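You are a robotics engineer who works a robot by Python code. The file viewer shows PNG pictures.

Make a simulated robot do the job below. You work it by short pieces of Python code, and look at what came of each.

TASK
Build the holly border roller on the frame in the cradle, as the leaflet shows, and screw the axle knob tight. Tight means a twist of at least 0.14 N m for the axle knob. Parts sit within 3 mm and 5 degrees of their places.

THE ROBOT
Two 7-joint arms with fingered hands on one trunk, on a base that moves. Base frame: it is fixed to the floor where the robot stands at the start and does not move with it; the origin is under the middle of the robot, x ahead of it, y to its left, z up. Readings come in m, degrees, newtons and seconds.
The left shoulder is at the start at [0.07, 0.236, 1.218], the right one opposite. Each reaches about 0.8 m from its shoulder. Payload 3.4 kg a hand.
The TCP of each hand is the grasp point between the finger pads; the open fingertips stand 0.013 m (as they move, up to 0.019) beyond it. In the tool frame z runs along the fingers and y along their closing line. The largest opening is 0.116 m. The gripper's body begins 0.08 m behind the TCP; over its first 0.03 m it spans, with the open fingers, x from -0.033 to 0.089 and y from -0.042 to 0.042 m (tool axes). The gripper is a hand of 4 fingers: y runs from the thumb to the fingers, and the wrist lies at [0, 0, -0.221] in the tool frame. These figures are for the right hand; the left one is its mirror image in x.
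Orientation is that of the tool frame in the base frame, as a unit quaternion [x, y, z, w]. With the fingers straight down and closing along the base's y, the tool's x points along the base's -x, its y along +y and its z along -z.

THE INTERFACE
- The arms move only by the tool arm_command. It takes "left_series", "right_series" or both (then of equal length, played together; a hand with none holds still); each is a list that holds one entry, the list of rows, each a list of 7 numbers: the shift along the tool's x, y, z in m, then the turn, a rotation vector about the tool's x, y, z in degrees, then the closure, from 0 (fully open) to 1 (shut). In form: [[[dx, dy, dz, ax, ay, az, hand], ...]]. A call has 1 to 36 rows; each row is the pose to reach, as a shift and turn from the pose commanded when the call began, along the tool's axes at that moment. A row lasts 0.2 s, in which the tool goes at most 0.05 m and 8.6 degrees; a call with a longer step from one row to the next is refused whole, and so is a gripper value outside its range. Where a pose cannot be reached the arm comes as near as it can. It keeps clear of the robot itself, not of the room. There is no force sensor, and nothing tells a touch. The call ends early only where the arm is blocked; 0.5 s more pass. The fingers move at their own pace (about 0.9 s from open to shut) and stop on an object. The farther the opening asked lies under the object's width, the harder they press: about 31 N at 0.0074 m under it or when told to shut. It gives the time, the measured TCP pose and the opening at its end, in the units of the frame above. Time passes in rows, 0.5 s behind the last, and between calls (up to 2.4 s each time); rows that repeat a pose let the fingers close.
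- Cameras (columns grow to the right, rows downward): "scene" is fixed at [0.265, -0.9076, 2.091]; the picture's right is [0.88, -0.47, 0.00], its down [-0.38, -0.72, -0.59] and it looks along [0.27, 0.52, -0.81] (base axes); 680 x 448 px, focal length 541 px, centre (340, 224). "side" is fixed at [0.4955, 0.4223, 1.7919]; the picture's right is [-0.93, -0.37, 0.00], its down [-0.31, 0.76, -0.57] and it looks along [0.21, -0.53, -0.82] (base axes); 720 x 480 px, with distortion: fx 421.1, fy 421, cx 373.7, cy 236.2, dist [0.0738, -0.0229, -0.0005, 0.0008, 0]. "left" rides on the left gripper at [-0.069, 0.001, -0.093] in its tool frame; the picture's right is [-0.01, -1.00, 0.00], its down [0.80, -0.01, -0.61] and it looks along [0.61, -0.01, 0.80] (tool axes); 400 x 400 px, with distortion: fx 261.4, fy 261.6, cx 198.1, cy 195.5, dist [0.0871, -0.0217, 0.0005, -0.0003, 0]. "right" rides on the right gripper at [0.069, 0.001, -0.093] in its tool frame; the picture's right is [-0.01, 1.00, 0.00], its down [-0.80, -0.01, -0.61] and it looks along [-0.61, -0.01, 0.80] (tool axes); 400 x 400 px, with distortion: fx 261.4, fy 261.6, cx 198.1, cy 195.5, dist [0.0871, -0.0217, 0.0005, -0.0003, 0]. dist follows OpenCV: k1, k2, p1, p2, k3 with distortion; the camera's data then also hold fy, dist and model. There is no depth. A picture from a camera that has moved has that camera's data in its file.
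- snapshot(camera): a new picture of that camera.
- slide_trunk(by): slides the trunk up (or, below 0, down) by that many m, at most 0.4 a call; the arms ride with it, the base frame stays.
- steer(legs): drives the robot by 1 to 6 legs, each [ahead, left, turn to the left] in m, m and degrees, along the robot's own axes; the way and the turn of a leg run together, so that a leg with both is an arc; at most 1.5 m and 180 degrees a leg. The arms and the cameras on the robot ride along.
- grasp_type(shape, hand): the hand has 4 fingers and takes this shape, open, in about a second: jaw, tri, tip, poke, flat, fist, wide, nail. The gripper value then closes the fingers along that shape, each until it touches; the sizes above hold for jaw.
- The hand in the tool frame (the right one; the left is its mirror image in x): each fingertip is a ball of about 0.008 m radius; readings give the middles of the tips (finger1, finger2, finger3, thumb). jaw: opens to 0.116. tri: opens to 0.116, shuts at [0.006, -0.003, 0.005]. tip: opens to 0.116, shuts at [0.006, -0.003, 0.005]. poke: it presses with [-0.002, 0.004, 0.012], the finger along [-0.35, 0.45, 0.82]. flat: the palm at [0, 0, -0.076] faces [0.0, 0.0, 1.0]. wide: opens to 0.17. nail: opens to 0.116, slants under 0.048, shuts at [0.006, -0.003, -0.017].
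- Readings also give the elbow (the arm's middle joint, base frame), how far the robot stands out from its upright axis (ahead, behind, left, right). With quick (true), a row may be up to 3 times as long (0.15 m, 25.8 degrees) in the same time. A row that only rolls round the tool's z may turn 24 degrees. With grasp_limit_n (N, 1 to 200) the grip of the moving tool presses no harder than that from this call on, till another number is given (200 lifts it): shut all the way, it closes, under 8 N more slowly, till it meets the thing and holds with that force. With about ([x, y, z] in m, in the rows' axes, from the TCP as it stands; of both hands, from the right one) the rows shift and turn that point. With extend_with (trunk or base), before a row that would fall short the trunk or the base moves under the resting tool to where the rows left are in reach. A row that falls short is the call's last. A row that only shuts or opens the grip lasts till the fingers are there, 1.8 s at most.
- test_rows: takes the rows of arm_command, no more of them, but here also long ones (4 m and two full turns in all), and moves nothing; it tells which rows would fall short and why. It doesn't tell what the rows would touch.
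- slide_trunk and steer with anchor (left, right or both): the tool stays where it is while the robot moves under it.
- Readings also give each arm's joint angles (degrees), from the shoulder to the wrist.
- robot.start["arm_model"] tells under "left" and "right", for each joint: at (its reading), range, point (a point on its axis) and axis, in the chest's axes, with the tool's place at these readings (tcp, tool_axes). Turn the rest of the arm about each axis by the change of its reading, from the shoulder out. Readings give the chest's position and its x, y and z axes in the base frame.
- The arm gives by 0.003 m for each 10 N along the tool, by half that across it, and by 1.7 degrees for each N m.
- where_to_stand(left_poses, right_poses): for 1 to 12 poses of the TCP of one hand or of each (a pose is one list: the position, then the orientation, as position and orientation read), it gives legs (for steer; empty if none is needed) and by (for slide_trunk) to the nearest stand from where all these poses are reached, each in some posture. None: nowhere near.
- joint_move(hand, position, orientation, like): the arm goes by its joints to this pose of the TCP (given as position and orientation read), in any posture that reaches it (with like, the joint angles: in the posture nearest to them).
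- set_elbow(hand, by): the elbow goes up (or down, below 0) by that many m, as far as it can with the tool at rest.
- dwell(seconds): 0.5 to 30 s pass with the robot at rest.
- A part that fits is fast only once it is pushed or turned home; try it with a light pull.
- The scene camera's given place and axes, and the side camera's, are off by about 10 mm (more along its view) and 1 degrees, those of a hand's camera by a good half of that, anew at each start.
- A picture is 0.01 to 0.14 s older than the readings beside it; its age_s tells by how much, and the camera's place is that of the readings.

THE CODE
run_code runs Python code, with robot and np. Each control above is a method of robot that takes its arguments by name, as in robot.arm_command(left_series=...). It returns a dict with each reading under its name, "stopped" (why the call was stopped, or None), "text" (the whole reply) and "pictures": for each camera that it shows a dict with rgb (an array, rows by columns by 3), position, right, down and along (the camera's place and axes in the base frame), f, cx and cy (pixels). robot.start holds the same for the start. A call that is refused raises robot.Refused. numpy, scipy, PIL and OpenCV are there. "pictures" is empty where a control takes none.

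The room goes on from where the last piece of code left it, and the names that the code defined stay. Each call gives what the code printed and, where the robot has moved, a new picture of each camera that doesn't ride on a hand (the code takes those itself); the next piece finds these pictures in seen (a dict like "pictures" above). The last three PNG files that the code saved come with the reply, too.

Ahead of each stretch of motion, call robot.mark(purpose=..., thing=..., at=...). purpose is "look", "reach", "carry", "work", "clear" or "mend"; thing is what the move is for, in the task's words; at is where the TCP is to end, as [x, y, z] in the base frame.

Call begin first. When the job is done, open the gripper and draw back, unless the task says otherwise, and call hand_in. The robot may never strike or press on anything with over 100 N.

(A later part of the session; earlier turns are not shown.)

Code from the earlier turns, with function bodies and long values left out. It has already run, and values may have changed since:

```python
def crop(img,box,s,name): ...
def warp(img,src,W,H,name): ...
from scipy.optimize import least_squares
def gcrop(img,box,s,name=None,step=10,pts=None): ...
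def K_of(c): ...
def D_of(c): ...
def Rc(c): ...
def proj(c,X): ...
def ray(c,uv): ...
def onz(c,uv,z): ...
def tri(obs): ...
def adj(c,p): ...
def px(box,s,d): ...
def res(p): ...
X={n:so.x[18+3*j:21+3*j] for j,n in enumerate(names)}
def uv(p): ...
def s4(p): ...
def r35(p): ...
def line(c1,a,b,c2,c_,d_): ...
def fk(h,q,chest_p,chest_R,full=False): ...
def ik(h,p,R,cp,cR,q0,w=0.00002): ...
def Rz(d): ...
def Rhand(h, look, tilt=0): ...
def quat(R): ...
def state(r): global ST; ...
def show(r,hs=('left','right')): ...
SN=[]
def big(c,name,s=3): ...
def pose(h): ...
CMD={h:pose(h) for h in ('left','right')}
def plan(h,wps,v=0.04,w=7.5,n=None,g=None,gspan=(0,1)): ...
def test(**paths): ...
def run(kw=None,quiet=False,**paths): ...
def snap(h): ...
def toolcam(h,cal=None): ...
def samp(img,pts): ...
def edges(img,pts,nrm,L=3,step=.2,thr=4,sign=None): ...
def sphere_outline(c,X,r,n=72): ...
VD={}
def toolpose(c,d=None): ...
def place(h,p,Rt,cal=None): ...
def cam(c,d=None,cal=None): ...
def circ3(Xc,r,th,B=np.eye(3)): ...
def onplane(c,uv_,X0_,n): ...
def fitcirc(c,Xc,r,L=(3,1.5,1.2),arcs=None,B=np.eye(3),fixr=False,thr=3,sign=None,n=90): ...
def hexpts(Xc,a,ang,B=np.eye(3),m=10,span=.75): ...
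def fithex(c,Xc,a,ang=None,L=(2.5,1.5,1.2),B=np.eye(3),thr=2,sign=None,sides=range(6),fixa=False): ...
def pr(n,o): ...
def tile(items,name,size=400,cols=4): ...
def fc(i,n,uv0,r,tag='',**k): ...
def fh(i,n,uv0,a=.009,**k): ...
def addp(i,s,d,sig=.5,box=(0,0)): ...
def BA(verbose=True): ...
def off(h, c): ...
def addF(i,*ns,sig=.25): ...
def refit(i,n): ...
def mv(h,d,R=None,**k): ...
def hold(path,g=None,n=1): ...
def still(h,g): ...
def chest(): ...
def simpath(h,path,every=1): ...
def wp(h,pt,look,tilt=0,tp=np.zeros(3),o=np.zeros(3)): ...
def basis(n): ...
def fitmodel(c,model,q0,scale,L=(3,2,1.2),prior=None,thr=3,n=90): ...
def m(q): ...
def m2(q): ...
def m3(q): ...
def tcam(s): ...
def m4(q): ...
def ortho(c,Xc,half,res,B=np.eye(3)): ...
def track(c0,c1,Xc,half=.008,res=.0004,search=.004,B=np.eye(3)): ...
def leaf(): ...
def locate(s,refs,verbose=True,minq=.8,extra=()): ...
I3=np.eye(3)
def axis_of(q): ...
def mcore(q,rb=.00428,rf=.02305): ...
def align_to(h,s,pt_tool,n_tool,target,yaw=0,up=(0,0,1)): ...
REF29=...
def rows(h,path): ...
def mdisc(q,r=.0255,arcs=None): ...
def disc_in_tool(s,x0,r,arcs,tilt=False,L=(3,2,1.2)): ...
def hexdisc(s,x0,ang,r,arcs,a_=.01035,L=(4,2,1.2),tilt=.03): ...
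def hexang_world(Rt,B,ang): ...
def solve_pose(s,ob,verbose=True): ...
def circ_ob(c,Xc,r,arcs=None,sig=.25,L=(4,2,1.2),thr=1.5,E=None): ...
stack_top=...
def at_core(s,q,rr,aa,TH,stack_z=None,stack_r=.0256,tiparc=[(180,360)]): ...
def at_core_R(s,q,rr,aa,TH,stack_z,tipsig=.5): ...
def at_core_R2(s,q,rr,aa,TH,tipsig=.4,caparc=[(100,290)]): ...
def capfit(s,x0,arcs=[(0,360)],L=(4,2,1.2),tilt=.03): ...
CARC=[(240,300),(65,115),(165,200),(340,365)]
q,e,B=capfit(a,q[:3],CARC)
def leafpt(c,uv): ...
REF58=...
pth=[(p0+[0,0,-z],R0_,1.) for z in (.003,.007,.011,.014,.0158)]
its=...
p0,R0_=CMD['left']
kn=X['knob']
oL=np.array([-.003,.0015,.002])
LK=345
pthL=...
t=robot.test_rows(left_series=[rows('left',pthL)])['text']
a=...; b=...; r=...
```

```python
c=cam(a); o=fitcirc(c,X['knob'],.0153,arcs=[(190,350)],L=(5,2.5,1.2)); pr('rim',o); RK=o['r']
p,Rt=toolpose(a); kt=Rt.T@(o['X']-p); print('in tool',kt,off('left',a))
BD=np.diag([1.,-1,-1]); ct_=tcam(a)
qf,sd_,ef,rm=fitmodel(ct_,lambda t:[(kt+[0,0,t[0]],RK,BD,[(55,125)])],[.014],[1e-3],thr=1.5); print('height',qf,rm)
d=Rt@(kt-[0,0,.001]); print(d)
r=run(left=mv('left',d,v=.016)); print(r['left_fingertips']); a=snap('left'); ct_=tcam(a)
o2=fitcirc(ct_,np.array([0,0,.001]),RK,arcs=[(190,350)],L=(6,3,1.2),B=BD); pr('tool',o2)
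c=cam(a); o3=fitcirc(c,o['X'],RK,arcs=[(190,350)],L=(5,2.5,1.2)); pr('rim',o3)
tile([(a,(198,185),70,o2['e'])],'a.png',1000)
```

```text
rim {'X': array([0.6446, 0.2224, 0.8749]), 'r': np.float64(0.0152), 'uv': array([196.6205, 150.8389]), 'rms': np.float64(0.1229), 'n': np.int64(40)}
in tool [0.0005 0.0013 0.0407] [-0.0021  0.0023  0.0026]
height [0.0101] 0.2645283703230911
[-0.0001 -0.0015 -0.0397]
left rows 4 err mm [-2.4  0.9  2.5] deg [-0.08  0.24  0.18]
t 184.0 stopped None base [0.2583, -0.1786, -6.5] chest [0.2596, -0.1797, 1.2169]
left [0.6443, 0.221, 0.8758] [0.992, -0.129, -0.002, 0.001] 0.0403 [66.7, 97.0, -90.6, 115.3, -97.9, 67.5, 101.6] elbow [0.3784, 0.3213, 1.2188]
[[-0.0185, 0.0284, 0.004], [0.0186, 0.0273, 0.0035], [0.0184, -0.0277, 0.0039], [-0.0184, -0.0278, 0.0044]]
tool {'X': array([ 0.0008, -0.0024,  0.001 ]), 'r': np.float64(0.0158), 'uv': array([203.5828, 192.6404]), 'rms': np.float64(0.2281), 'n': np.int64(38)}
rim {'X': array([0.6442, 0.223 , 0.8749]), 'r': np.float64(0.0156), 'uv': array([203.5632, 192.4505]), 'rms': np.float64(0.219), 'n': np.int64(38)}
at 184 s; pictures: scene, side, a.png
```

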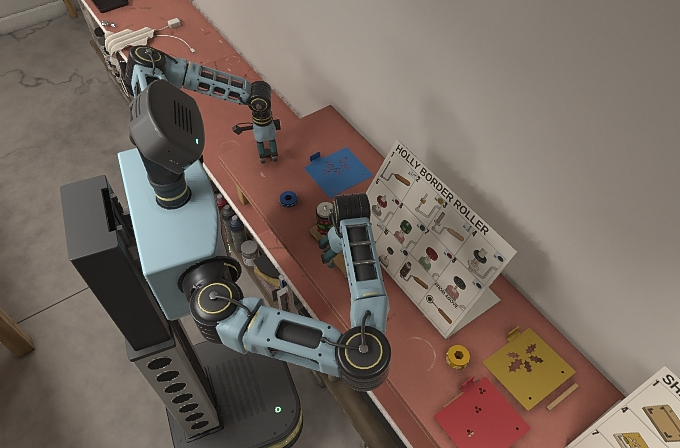

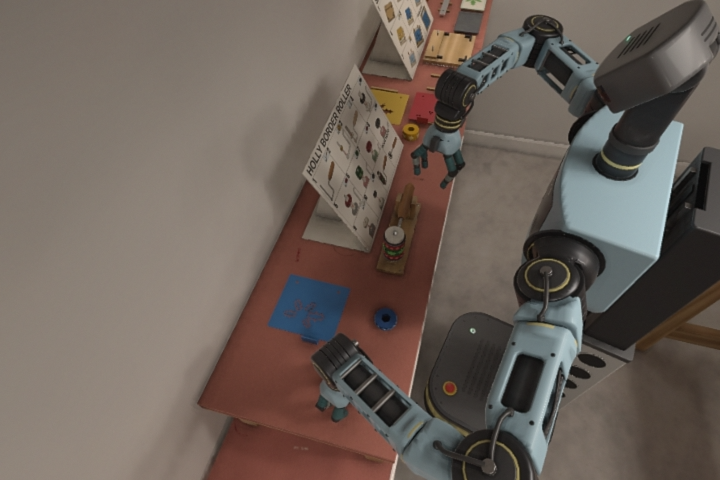

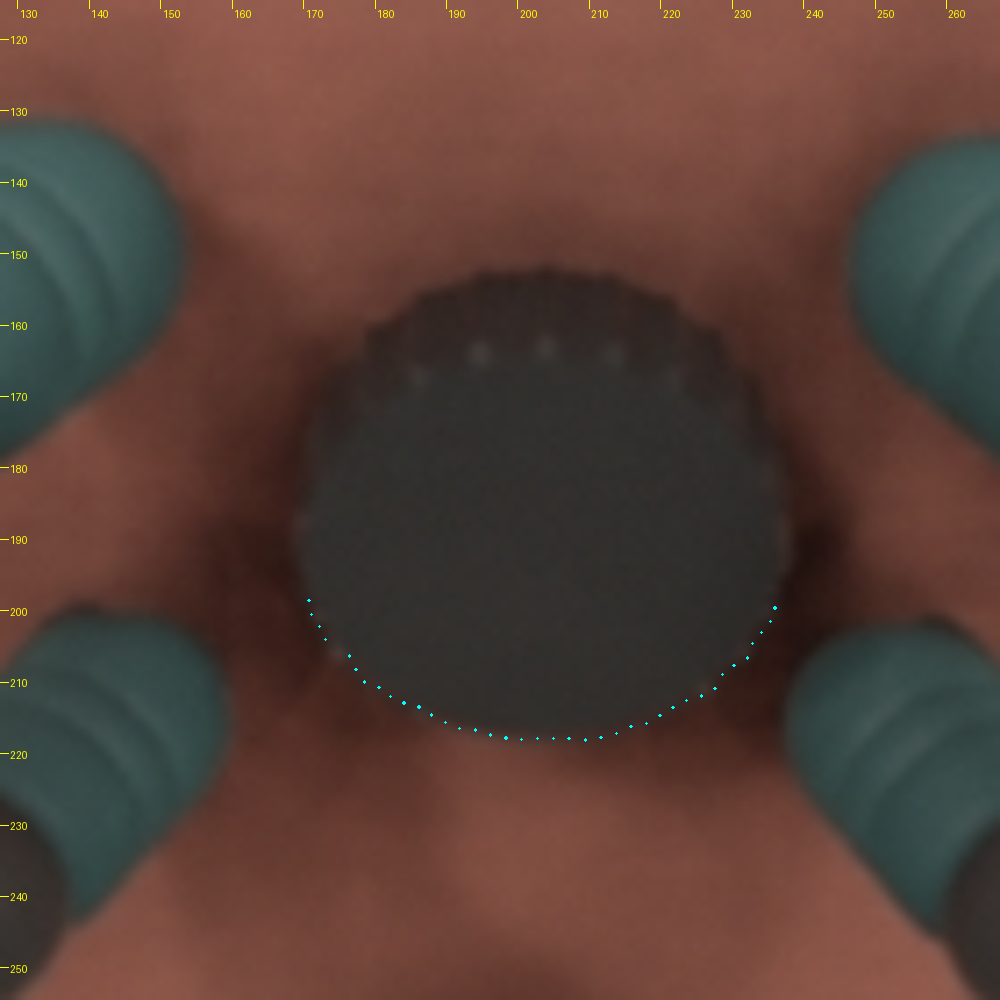

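```python
d=CMD['left'][1]@np.array([.0003,-.0022,.0003])
pth=mv('left',d,n=1,g=.72); pth=hold(pth,g=1.,n=9)
r=run(left=pth,kw=dict(grasp_limit_n=10)); print(r['left_fingertips']); a=snap('left'); ct_=tcam(a)
RK=.0155
o2=fitcirc(ct_,np.array([0,0,.0008]),RK,arcs=[(170,215),(325,370),(255,285)],L=(5,3,1.2),B=BD); pr('tool',o2)
tile([(a,(198,185),70,o2['e'])],'a.png',1000)
```

```text
left rows 10 err mm [-1.5  0.7  1. ] deg [-0.08  0.24  0.18]
t 187.0 stopped None base [0.2583, -0.1786, -6.5] chest [0.2596, -0.1796, 1.2169]
left [0.646, 0.2229, 0.874] [0.992, -0.129, -0.002, 0.001] 0.0066 [66.7, 97.0, -90.5, 114.9, -97.7, 67.5, 101.1] elbow [0.38, 0.3217, 1.2198]
[[-0.0193, 0.011, 0.0038], [0.0191, 0.013, 0.0039], [0.0193, -0.0104, 0.0039], [-0.0183, -0.0071, 0.0044]]
tool {'X': array([0.002 , 0.0007, 0.0008]), 'r': np.float64(0.0155), 'uv': array([196.9247, 194.9832]), 'rms': np.float64(0.1183), 'n': np.int64(26)}
at 187 s; pictures: scene, side, a.png
```

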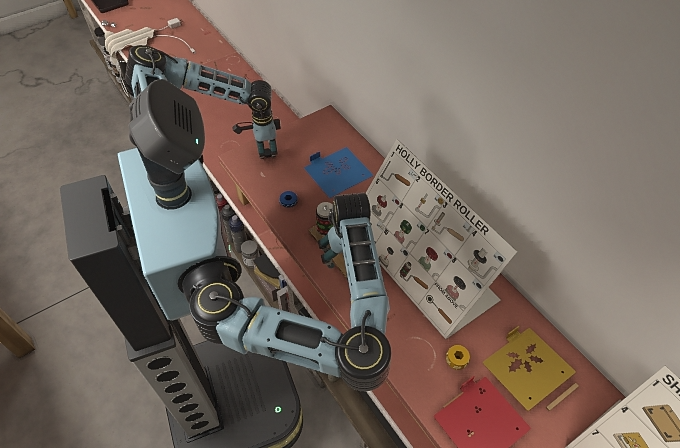

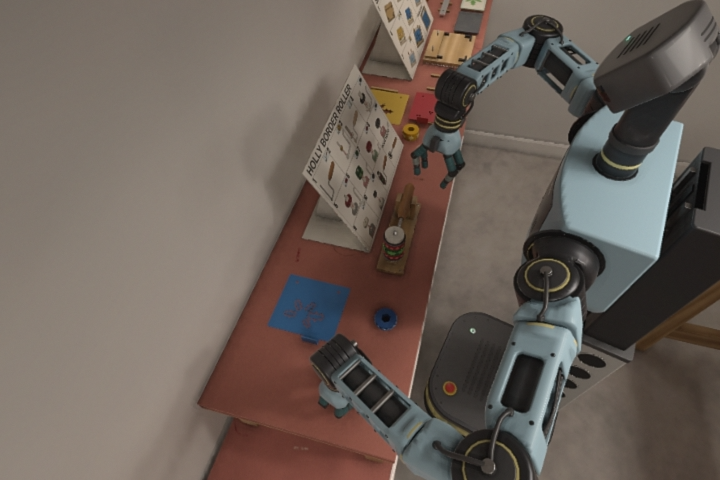

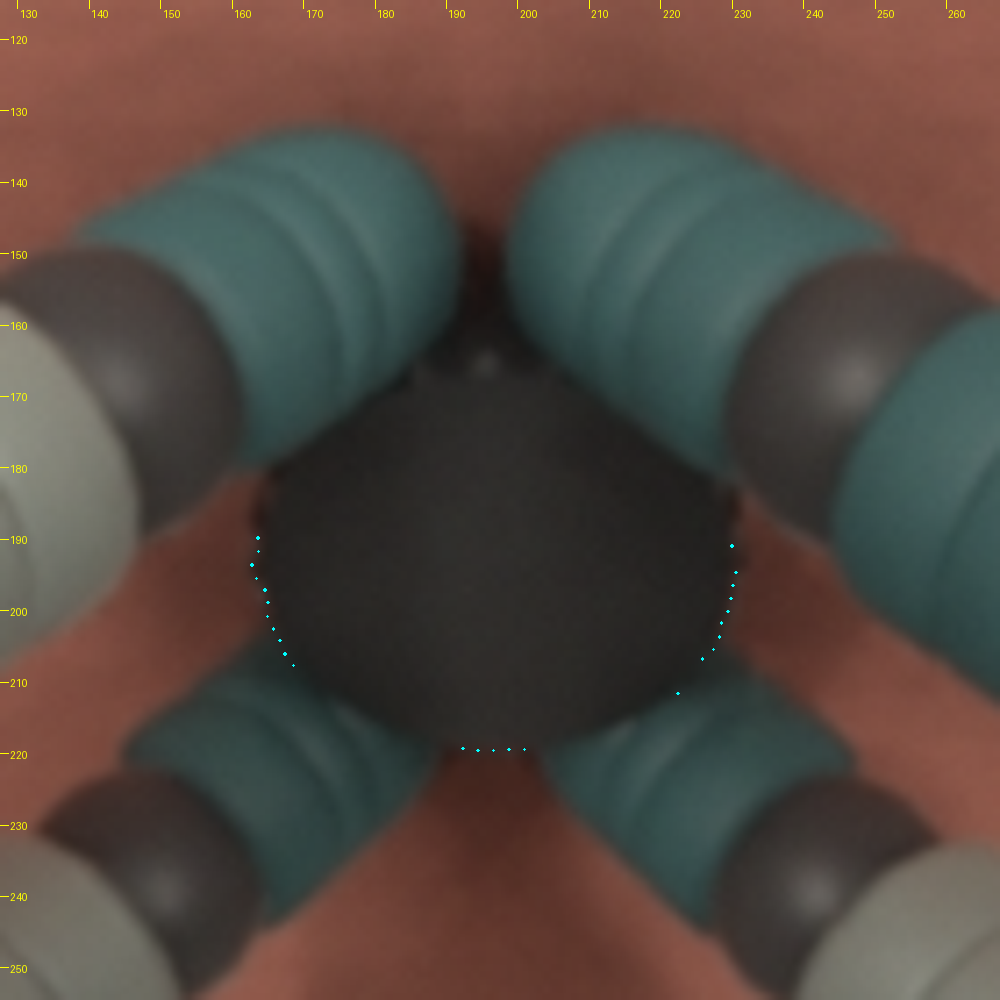

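```python
KARC=[(170,205),(335,370),(258,282)]
def knobfit(s,x0,arcs=KARC,L=(3,2,1.2),zsig=.001):
    qk,sd_,ek,rm=fitmodel(tcam(s),lambda q:[(q[:3],RK,BD,arcs)],x0,[1e-3]*3,L=L,thr=1.2,prior=lambda q:.3*(q[2]-x0[2])/zsig,n=180)
    print('knob in tool',qk,'rms',round(rm,2),len(ek)); return qk,ek
p,Rt=toolpose(a); z0=p[2]-X['knob'][2]; print(z0)
qk,ek=knobfit(a,[.0014,.0007,z0]); a_pick=a
robot.mark(purpose='carry',thing='axle knob',at=[0.664,-0.139,1.012])
p0,R0_=CMD['left']
pth=[(p0+[0,-y,z],R0_,1.) for y,z in ((0,.003),(.001,.008),(.004,.018))]
r=run(left=pth); print(r['left_fingertips']); a=snap('left'); b=snap('right')
qk,ek=knobfit(a,qk)
cb=cam(b); tile([(a,(198,190),60,ek),(b,proj(cb,p+[0,0,.01])[0],20,None)],'a.png',800)
```

```text
-0.0003942782595057759
knob in tool [0.0023 0.0007 0.001 ] rms 0.18 50
left rows 3 err mm [-4.1  1.3  1. ] deg [0.03 0.23 0.18]
t 188.1 stopped None base [0.2583, -0.1786, -6.5] chest [0.2594, -0.1797, 1.2169]
left [0.6434, 0.2195, 0.892] [0.992, -0.129, -0.002, 0.0] 0.0066 [67.7, 98.4, -88.5, 117.0, -96.6, 70.3, 101.4] elbow [0.3745, 0.3215, 1.223]
[[-0.0193, 0.011, 0.0038], [0.0191, 0.013, 0.0039], [0.0193, -0.0104, 0.0039], [-0.0183, -0.0071, 0.0044]]
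knob in tool [0.0018 0.0006 0.0005] rms 0.16 50
at 188 s; pictures: scene, side, a.png
```

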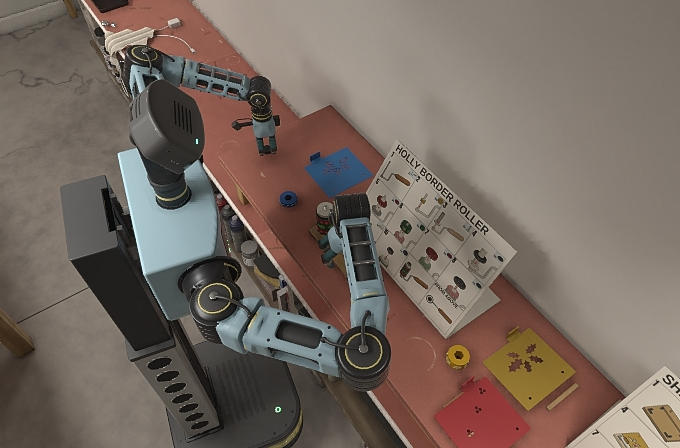

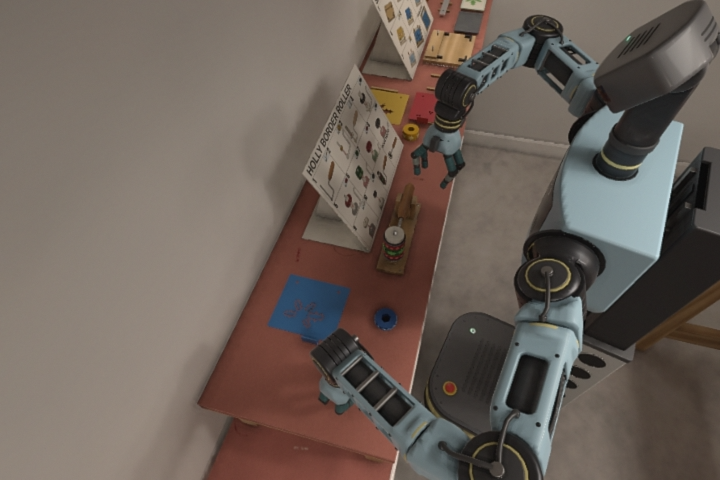

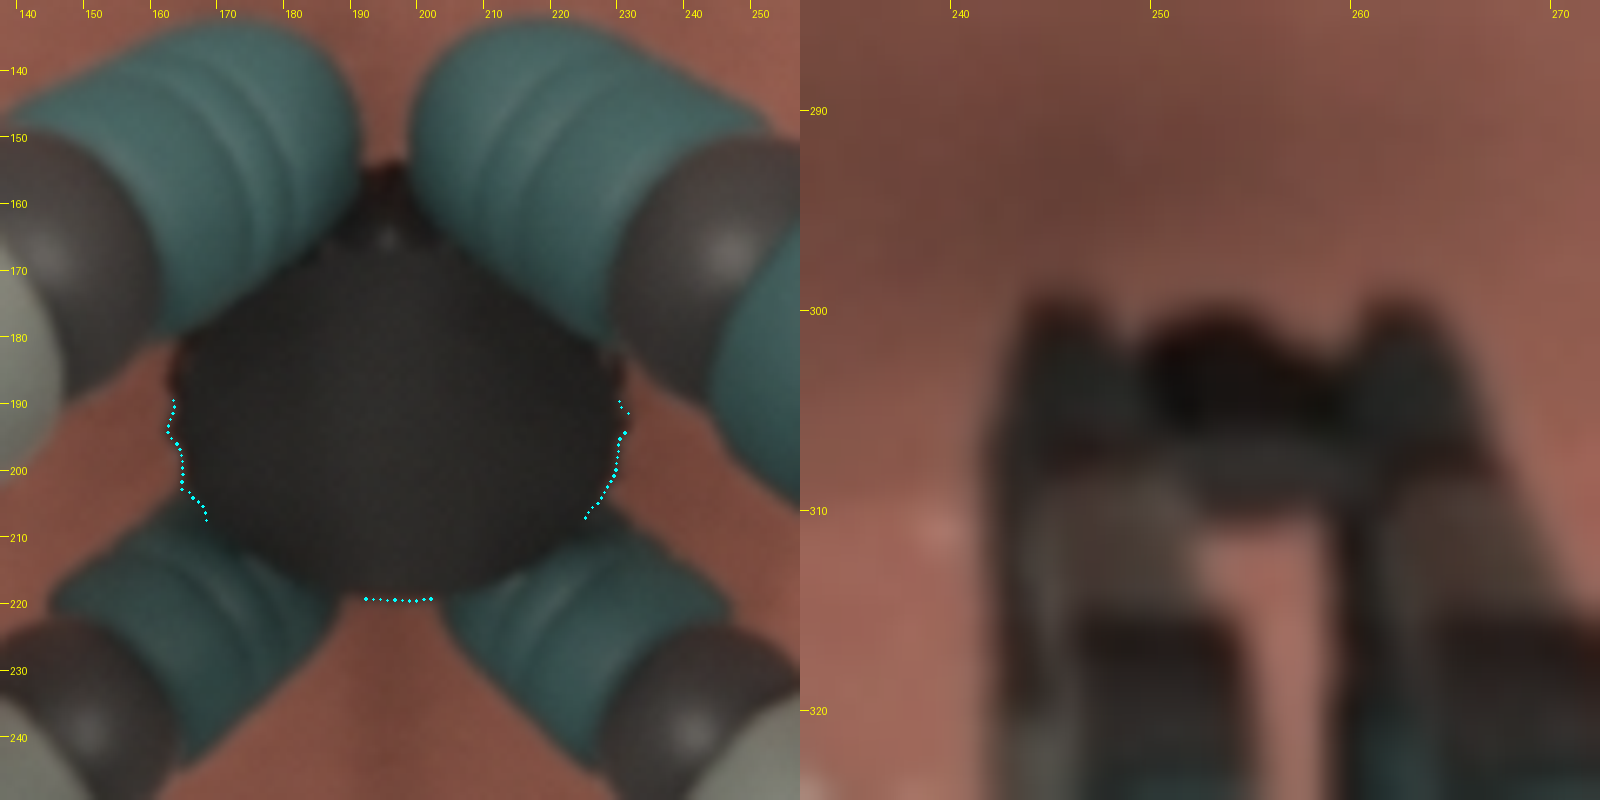

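```python
KH=.0159; KB=np.array([.0014,.0007,.0001+KH]); oL=np.array([-.0022,.0012,.0012]); tp_=X['tip']; LK=345
pth=plan('left',[wp('left',[.649,.195,.915],LK,0,KB,oL),wp('left',[.66,.07,.985],LK,0,KB,oL),wp('left',[.664,-.06,1.016],LK,0,KB,oL),wp('left',[tp_[0],tp_[1]+.012,1.017],LK,0,KB,oL),wp('left',[tp_[0],tp_[1],1.009],LK,0,KB,oL)],v=.035)
pth+=[wp('left',[tp_[0],tp_[1],z],LK,0,KB,oL)+(1.,) for z in (1.003,1.0)]
t=robot.test_rows(left_series=[rows('left',pth)])['text']; print(len(pth),t); simpath('left',pth,4)
print(np.array([p_+R_@KB for p_,R_,g in pth]).round(3))
if t.startswith('every'):
    r=run(left=pth); print(r['left_fingertips']); a=snap('left'); b=snap('right'); print(a['id'],b['id']); big(a,'a.png',2.5); tile([(b,(205,290),40,None)],'b.png',900)
```

```text
15 every row is in reach
left fingertips at the last pose, as now bent (base frame): [[0.642, -0.144, 1.012], [0.678, -0.156, 1.012], [0.684, -0.134, 1.012], [0.646, -0.127, 1.012]]
0 [ 69.  97. -87. 118. -96.  73. 103.] 0.0 elbow [0.38  0.321 1.22 ] wrist [0.648 0.21  1.128]
4 [ 77.  85. -79. 127. -92.  90. 123.] 0.0 elbow [0.433 0.31  1.211] wrist [0.659 0.105 1.208]
8 [ 82.  60. -76. 124. -89.  99. 146.] 0.0 elbow [0.539 0.25  1.202] wrist [ 0.664 -0.024  1.248]
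12 [ 84.  36. -79. 113. -91.  99. 159.] 0.0 elbow [0.605 0.156 1.198] wrist [ 0.666 -0.14   1.245]
14 [ 84.  36. -80. 114. -92.  98. 159.] 0.0 elbow [0.605 0.156 1.195] wrist [ 0.666 -0.14   1.236]
[[ 0.65   0.209  0.891]
 [ 0.652  0.19   0.917]
 [ 0.654  0.166  0.938]
 [ 0.657  0.136  0.955]
 [ 0.66   0.104  0.97 ]
 [ 0.662  0.072  0.983]
 [ 0.663  0.041  0.993]
 [ 0.665  0.008  1.003]
 [ 0.666 -0.025  1.011]
 [ 0.666 -0.059  1.015]
 [ 0.667 -0.093  1.015]
 [ 0.667 -0.126  1.016]
 [ 0.667 -0.141  1.008]
 [ 0.667 -0.141  1.002]
 [ 0.667 -0.141  0.999]]
left rows 15 err mm [-3.4 -0.5  0.2] deg [0.03 0.23 0.18]
t 192.1 stopped None base [0.2583, -0.1786, -6.5] chest [0.261, -0.1819, 1.2189]
left [0.6621, -0.1401, 1.015] [0.992, -0.129, -0.002, 0.0] 0.0069 [82.6, 36.3, -78.8, 115.1, -92.4, 98.6, 159.7] elbow [0.6038, 0.1586, 1.1942]
[[-0.0187, 0.0096, 0.0042], [0.0182, 0.011, 0.0024], [0.0191, -0.0085, 0.003], [-0.0191, -0.0065, 0.0033]]
122 123
at 192 s; pictures: scene, side, a.png, b.png
```

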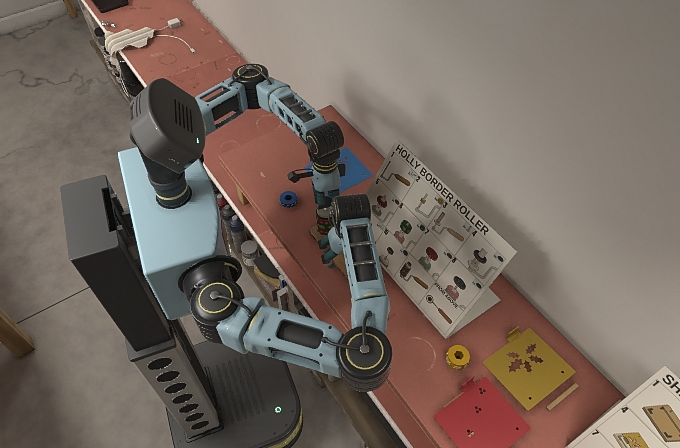

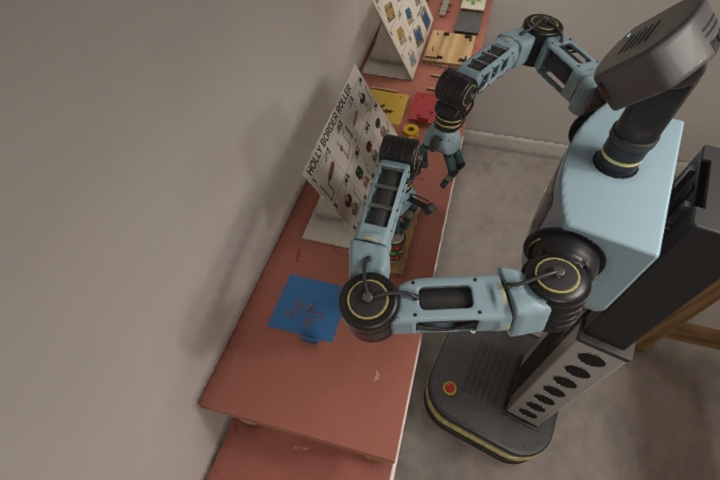

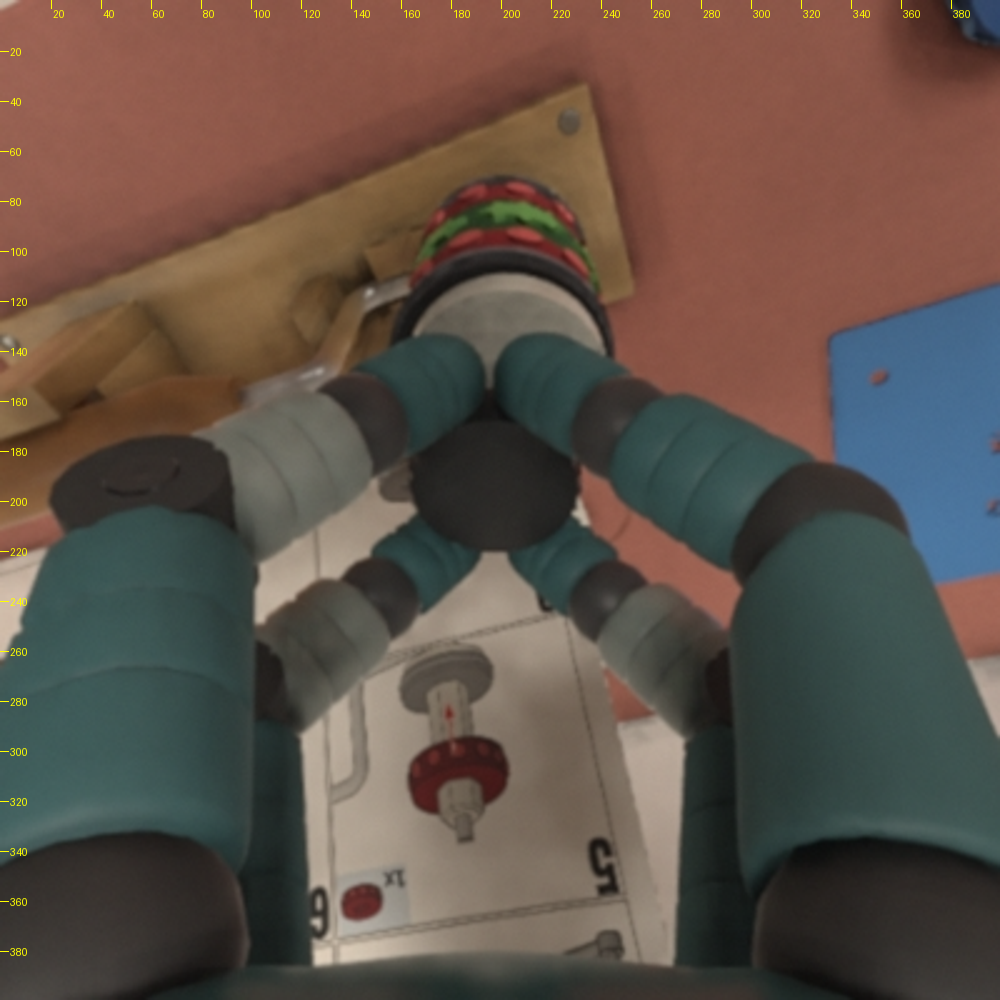

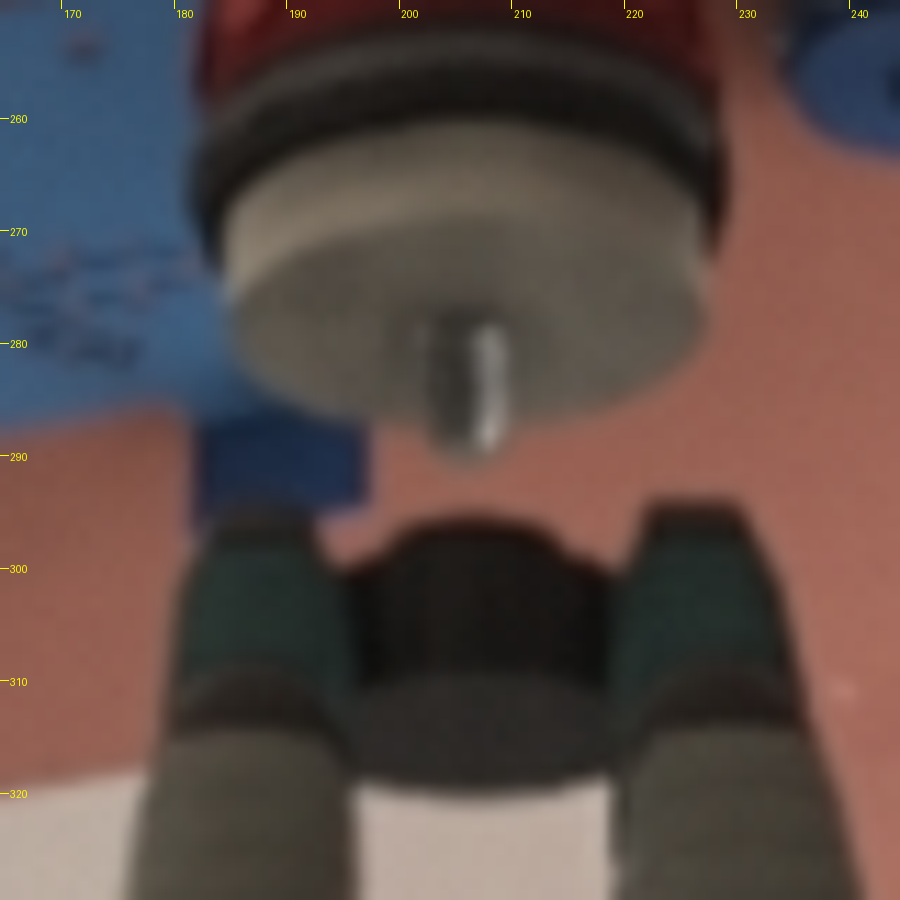

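```python
qk,ek=knobfit(a,[.0018,.0006,.0003],arcs=[(170,200),(340,365),(258,282)])
CT=np.r_[X['ctop'][:2],.9810]
VD[a['id']]=np.zeros(6); c=cam(a); E=[]
ob=[circ_ob(c,X['s1'],.0037,E=E,L=(3,1.5,1.2))]
REFa=[(SN[114],r_[1],r_[2],r_[3]) for r_ in REF58[:4]]
locate(a,REF58[:4]+REFa); p,Rt=toolpose(a); print('knob top - tip',(p+Rt@qk-X['tip'])*1e3)
c=cam(a); o=fitcirc(c,CT,.0232,arcs=[(50,130)],L=(2,1.2),thr=1.2,fixr=True); print('cap seen',(o['X']-CT)*1e3); E.append(o['e'])
locate(b,REF29); cb=cam(b); KW=p+Rt@qk
qq,sd_,e1,rm=fitmodel(cb,lambda t:[(t[:3],RK,I3,[(235,305),(65,115)])],KW,[1e-3]*3,thr=1.2,L=(2,1.2),prior=lambda t:.3*(t[:2]-KW[:2])/.001,n=180); print('right cam knob top - tip',(qq-X['tip'])*1e3,rm)
qb,sd_,e2,rm=fitmodel(cb,lambda t:[(np.r_[t[0],qq[1],t[1]],t[2],I3,[(15,165)])],[qq[0],qq[2]-.0145,.009],[1e-3]*3,thr=1.2,L=(2,1.2),n=180); print('boss',(qb[0]-X['tip'][0])*1e3,'height',qq[2]-qb[1],'r',qb[2],rm)
qc,e3=stack_top(cb,.981,r=.0232,arcs=[(180,245),(295,360),(60,120)])
tips=np.array([p+Rt@np.array(t) for t in ST['left_fingertips']]); 
tile([(b,(205,295),35,np.vstack([e1,e2,e3,proj(cb,tips),proj(cb,tips-[0,0,.008]),proj(cb,X['tip'])])),(a,(198,140),100,np.vstack(E+[ek]))],'a.png',900)
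```

```text
knob in tool [ 0.0017  0.0004 -0.0001] rms 0.15 43
  r 0.00368 rms 0.1 shift [-1.1  1.2  0. ]
locate 6 of 8 [ 1.57 -0.61  0.59] [-0.01 -0.01  0.03] res [[-1.44, 0.26], [0.05, -0.12], [0.27, -0.09], [-1.43, 0.24], [0.18, -0.13], [0.14, 0.02]]
knob top - tip [ 1.1884 -1.1395 21.2602]
cap seen [0.4875 1.2294 0.    ]
locate 7 of 11 [ 0.55 -0.4  -0.38] [ 0.02  0.   -0.  ] res [[-0.12, -0.08], [-0.01, 0.1], [-0.02, 0.04], [0.04, 0.11], [0.01, -0.06], [0.1, 0.1], [-0.08, -0.21]]
right cam knob top - tip [ 1.1484 -1.1294 20.649 ] 0.05330328415414784
boss -130.10525285185636 height -0.037411927623357766 r 0.16600727943455254 0.4198060188131558
stack top [ 0.6642 -0.1393  0.9811] 0.14915174046221857
at 192 s; pictures: a.png
```

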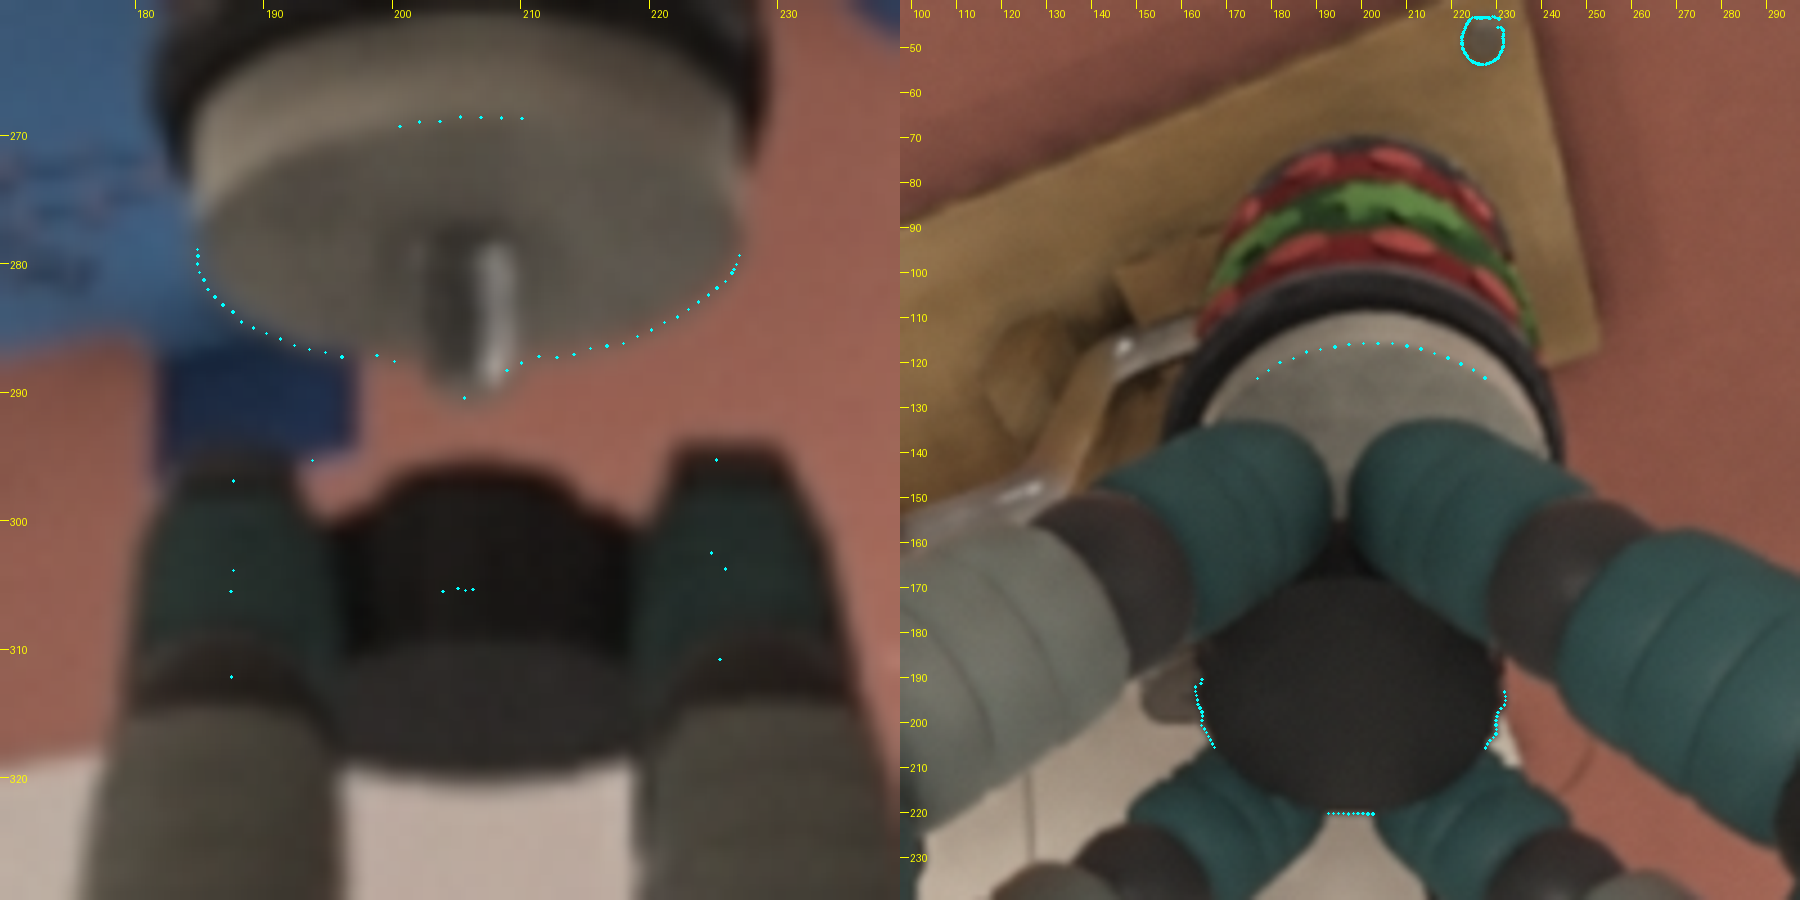

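```python
print(proj(cb,KW), proj(cb,circ3(KW,RK,np.radians([76,256]),I3)))
import scipy.ndimage as ndi
g_=cb['rgb'].astype(float).mean(2)
for u in (203,206,209): print(u,[(v,int(g_[v,u])) for v in range(286,324)])
for v in (297,298,299): print(v,[(u,int(g_[v,u])) for u in range(194,220)])
for v in (282,284,286,288): print(v,[(u,int(g_[v,u])) for u in range(198,214)])
```

```text
[[204.7765 312.0369]] [[204.9831 317.5156]
 [204.5517 306.0747]]
203 [(286, 67), (287, 71), (288, 76), (289, 87), (290, 101), (291, 107), (292, 108), (293, 110), (294, 110), (295, 96), (296, 55), (297, 25), (298, 26), (299, 27), (300, 26), (301, 27), (302, 27), (303, 27), (304, 27), (305, 26), (306, 26), (307, 25), (308, 27), (309, 30), (310, 39), (311, 43), (312, 42), (313, 41), (314, 41), (315, 41), (316, 43), (317, 42), (318, 42), (319, 49), (320, 90), (321, 144), (322, 168), (323, 170)]
206 [(286, 59), (287, 61), (288, 71), (289, 85), (290, 94), (291, 102), (292, 111), (293, 112), (294, 106), (295, 80), (296, 41), (297, 24), (298, 26), (299, 27), (300, 26), (301, 27), (302, 27), (303, 26), (304, 25), (305, 25), (306, 24), (307, 24), (308, 25), (309, 29), (310, 38), (311, 40), (312, 40), (313, 41), (314, 40), (315, 40), (316, 41), (317, 42), (318, 40), (319, 45), (320, 79), (321, 132), (322, 165), (323, 172)]
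209 [(286, 124), (287, 127), (288, 124), (289, 111), (290, 105), (291, 109), (292, 111), (293, 113), (294, 111), (295, 90), (296, 49), (297, 22), (298, 24), (299, 24), (300, 24), (301, 25), (302, 23), (303, 23), (304, 23), (305, 22), (306, 22), (307, 22), (308, 22), (309, 27), (310, 37), (311, 40), (312, 41), (313, 41), (314, 39), (315, 39), (316, 41), (317, 42), (318, 40), (319, 46), (320, 84), (321, 137), (322, 167), (323, 172)]
297 [(194, 106), (195, 113), (196, 113), (197, 113), (198, 107), (199, 89), (200, 63), (201, 43), (202, 30), (203, 25), (204, 26), (205, 24), (206, 24), (207, 22), (208, 22), (209, 22), (210, 23), (211, 24), (212, 35), (213, 52), (214, 79), (215, 106), (216, 114), (217, 113), (218, 113), (219, 114)]
298 [(194, 100), (195, 111), (196, 110), (197, 104), (198, 92), (199, 64), (200, 38), (201, 27), (202, 24), (203, 26), (204, 27), (205, 26), (206, 26), (207, 24), (208, 24), (209, 24), (210, 22), (211, 19), (212, 20), (213, 27), (214, 48), (215, 83), (216, 100), (217, 105), (218, 111), (219, 112)]
299 [(194, 80), (195, 97), (196, 87), (197, 70), (198, 53), (199, 37), (200, 27), (201, 24), (202, 26), (203, 27), (204, 28), (205, 27), (206, 27), (207, 26), (208, 25), (209, 24), (210, 24), (211, 22), (212, 22), (213, 23), (214, 28), (215, 48), (216, 62), (217, 72), (218, 94), (219, 102)]
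282 [(198, 76), (199, 72), (200, 70), (201, 70), (202, 70), (203, 57), (204, 52), (205, 48), (206, 58), (207, 88), (208, 115), (209, 109), (210, 84), (211, 76), (212, 79), (213, 79)]
284 [(198, 77), (199, 76), (200, 76), (201, 75), (202, 70), (203, 57), (204, 54), (205, 49), (206, 52), (207, 79), (208, 111), (209, 109), (210, 89), (211, 82), (212, 84), (213, 84)]
286 [(198, 81), (199, 80), (200, 82), (201, 82), (202, 78), (203, 67), (204, 56), (205, 54), (206, 59), (207, 88), (208, 124), (209, 124), (210, 98), (211, 88), (212, 90), (213, 91)]
288 [(198, 94), (199, 101), (200, 99), (201, 98), (202, 93), (203, 76), (204, 66), (205, 64), (206, 71), (207, 112), (208, 150), (209, 124), (210, 105), (211, 103), (212, 105), (213, 105)]
at 192 s; pictures: none, as the robot has not moved
```

```python
K0=KW+[-.0018,.0004,.003]
qq,sd_,e1,rm=fitmodel(cb,lambda t:[(t[:3],.015,I3,[(205,335),(30,150)])],K0,[1e-3]*3,thr=1.2,L=(2,1.2),prior=lambda t:.3*(t[1]-K0[1])/.0005,n=180); print('right cam knob top - tip',(qq-X['tip'])*1e3,rm,len(e1))
ca=cam(a)
def dist_circ(c,e,C,r):
    W=onplane(c,e,C,np.array([0,0,1.]))-C; return (np.linalg.norm(W[:,:2],axis=1)-r)
def res(t):
    C=t[:3]
    return np.r_[dist_circ(ca,ek,C,t[3])/.0003, dist_circ(cb,e1,C,t[3])/.0006]
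so=least_squares(res,np.r_[qq,.015],x_scale=1e-3,loss='soft_l1'); KW2=so.x[:3]; print('both',(KW2-X['tip'])*1e3,so.x[3],np.abs(so.fun).mean())
print('in tool',Rt.T@(KW2-p))
qb,sd_,e2,rm=fitmodel(cb,lambda t:[(np.r_[t[0],KW2[1],t[1]],t[2],I3,[(12,168)])],[KW2[0],KW2[2]-.018,.009],[1e-3]*3,thr=1.2,L=(2,1.2),n=180,prior=lambda t:.3*(t[2]-.009)/.001); print('boss',(qb[0]-X['tip'][0])*1e3,'height',KW2[2]-qb[1],'r',qb[2],rm,'gap',qb[1]-X['tip'][2])
tile([(b,(205,300),28,np.vstack([e1,e2,proj(cb,X['tip']),proj(cb,KW2),proj(cb,circ3(KW2-[0,0,.012],.015,np.linspace(0,6.28,60),I3))]))],'a.png',900)
```

```text
right cam knob top - tip [-1.8731 -4.5614 25.4285] 0.04256650435950669 69
both [-1.0428 -0.4981 24.0799] 0.015160520280810127 0.3905433985575338
in tool [-0.0006  0.0004 -0.0029]
boss -1.0427835557759169 height 0.018000000000000016 r 0.009 0.0 gap 0.006079913108866131
at 192 s; pictures: a.png
```

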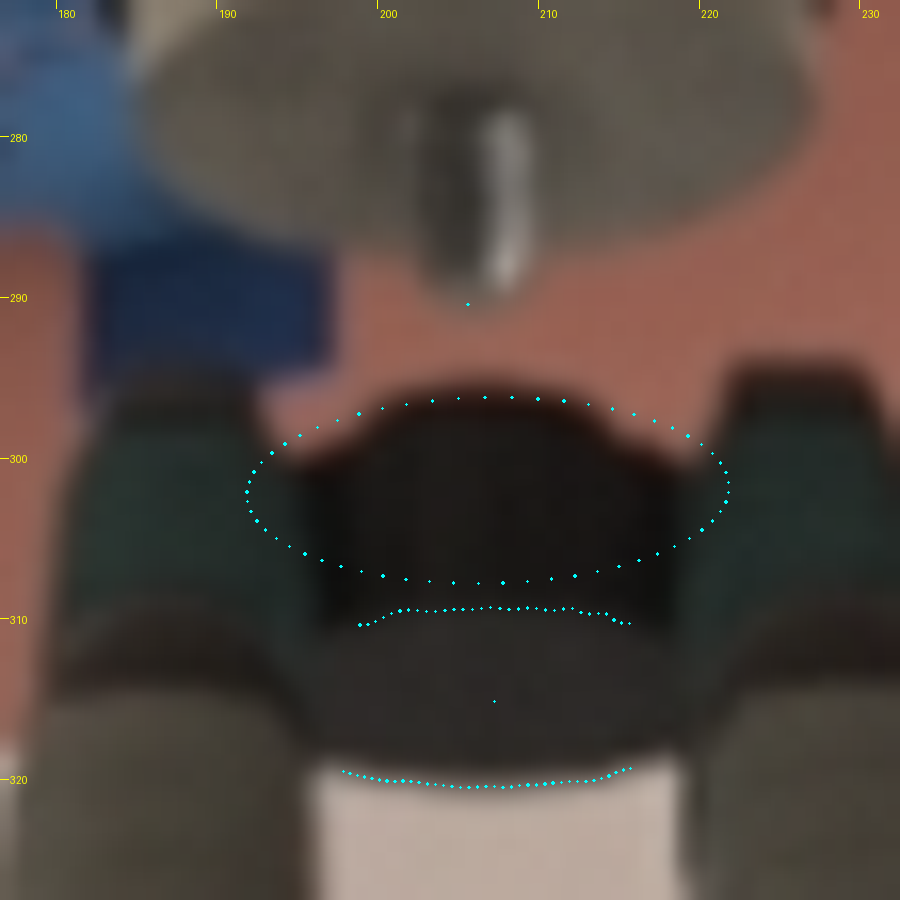

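```python
def knob_meas(a,b,K0,verbose=True,arcsL=[(170,200),(340,365),(258,282)],arcsR=[(215,325),(40,140)]):
    """knob top relative to the cap's axis from both hand cameras"""
    VD[a['id']]=np.zeros(6); c=cam(a); E=[]
    o=fitcirc(c,CT,.0232,arcs=[(45,135)],L=(4,2,1.2),thr=1.2,fixr=True); E.append(o['e'])
    ob=[(CT,o['uv'],.2),circ_ob(c,X['s1'],.0037,sig=.8,E=E,L=(3,1.5,1.2))]
    solve_pose(a,ob); ca=cam(a)
    ok_=fitcirc(ca,K0,.0152,arcs=arcsL,L=(4,2,1.2),thr=1.2,fixr=True,n=180); ek=ok_['e']
    locate(b,REF29); cb=cam(b)
    o1=fitcirc(cb,K0,.0152,arcs=arcsR,L=(3,2,1.2),thr=1.2,fixr=True,n=180); e1=o1['e']
    so=least_squares(lambda t:np.r_[dist_circ(ca,ek,t,.0152)/.0003, dist_circ(cb,e1,t,.0152)/.0006],K0,x_scale=1e-3,loss='soft_l1')
    p,Rt=toolpose(a); print('knob top - (axle, cap top)',(so.x-CT)*1e3,'in tool',Rt.T@(so.x-p)*1e3,'res',np.abs(so.fun).mean().round(2))
    return so.x,np.vstack(E+[ek]),e1
Kt,eL,eR=knob_meas(a,b,KW2+[0,-.001,0])
p0,R0_=CMD['left']; dxy=-(Kt-CT)[:2]; print(dxy)
dxy=(dxy+np.array([.0011,.0017]))/2
pth=[(p0+np.r_[dxy,-z],R0_,1.) for z in (.003,.0068)]
r=run(left=pth); print(r['left_fingertips']); a=snap('left'); b=snap('right')
Kt,eL,eR=knob_meas(a,b,Kt+np.r_[dxy,-.0068])
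tile([(b,(205,295),30,eR),(a,(198,160),70,eL)],'a.png',800)
```

```text
r 0.00368 rms 0.1 shift [-1.1  1.2  0. ]
pose fix [ 0.9  -1.83  0.67] [ 0.01 -0.   -0.  ] res [[-0.04, 0.03], [0.72, -0.03]]
locate 7 of 11 [ 0.55 -0.4  -0.38] [ 0.02  0.   -0.  ] res [[-0.12, -0.08], [-0.01, 0.1], [-0.02, 0.04], [0.04, 0.11], [0.01, -0.06], [0.1, 0.1], [-0.08, -0.21]]
knob top - (axle, cap top) [-1.9761 -1.6082 37.0744] in tool [-0.9869  0.3313 -3.2187] res 0.44
[0.002  0.0016]
left rows 2 err mm [-3.3  1.   1. ] deg [0.03 0.23 0.3 ]
t 193.0 stopped None base [0.2583, -0.1786, -6.5] chest [0.261, -0.1819, 1.2189]
left [0.6638, -0.1369, 1.009] [0.992, -0.128, -0.002, 0.0] 0.0069 [81.9, 36.9, -79.3, 115.2, -93.3, 97.9, 159.1] elbow [0.6011, 0.1621, 1.192]
[[-0.0187, 0.0096, 0.0042], [0.0182, 0.011, 0.0024], [0.0191, -0.0085, 0.003], [-0.0191, -0.0065, 0.0033]]
  r 0.00371 rms 0.07 shift [-0.9  0.6  0. ]
pose fix [ 0.56 -0.97  0.3 ] [ 0.   -0.01 -0.  ] res [[-0.04, 0.01], [0.48, 0.22]]
locate 8 of 11 [ 0.6  -0.41 -0.4 ] [0.02 0.   0.  ] res [[-0.12, -0.05], [0.05, 0.0], [-0.02, 0.09], [0.04, 0.05], [-0.07, 0.04], [0.06, -0.07], [0.06, 0.08], [-0.06, -0.15]]
knob top - (axle, cap top) [ 0.6905  1.1076 29.7217] in tool [ 0.5523  0.3686 -1.6089] res 0.59
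at 193 s; pictures: scene, side, a.png
```

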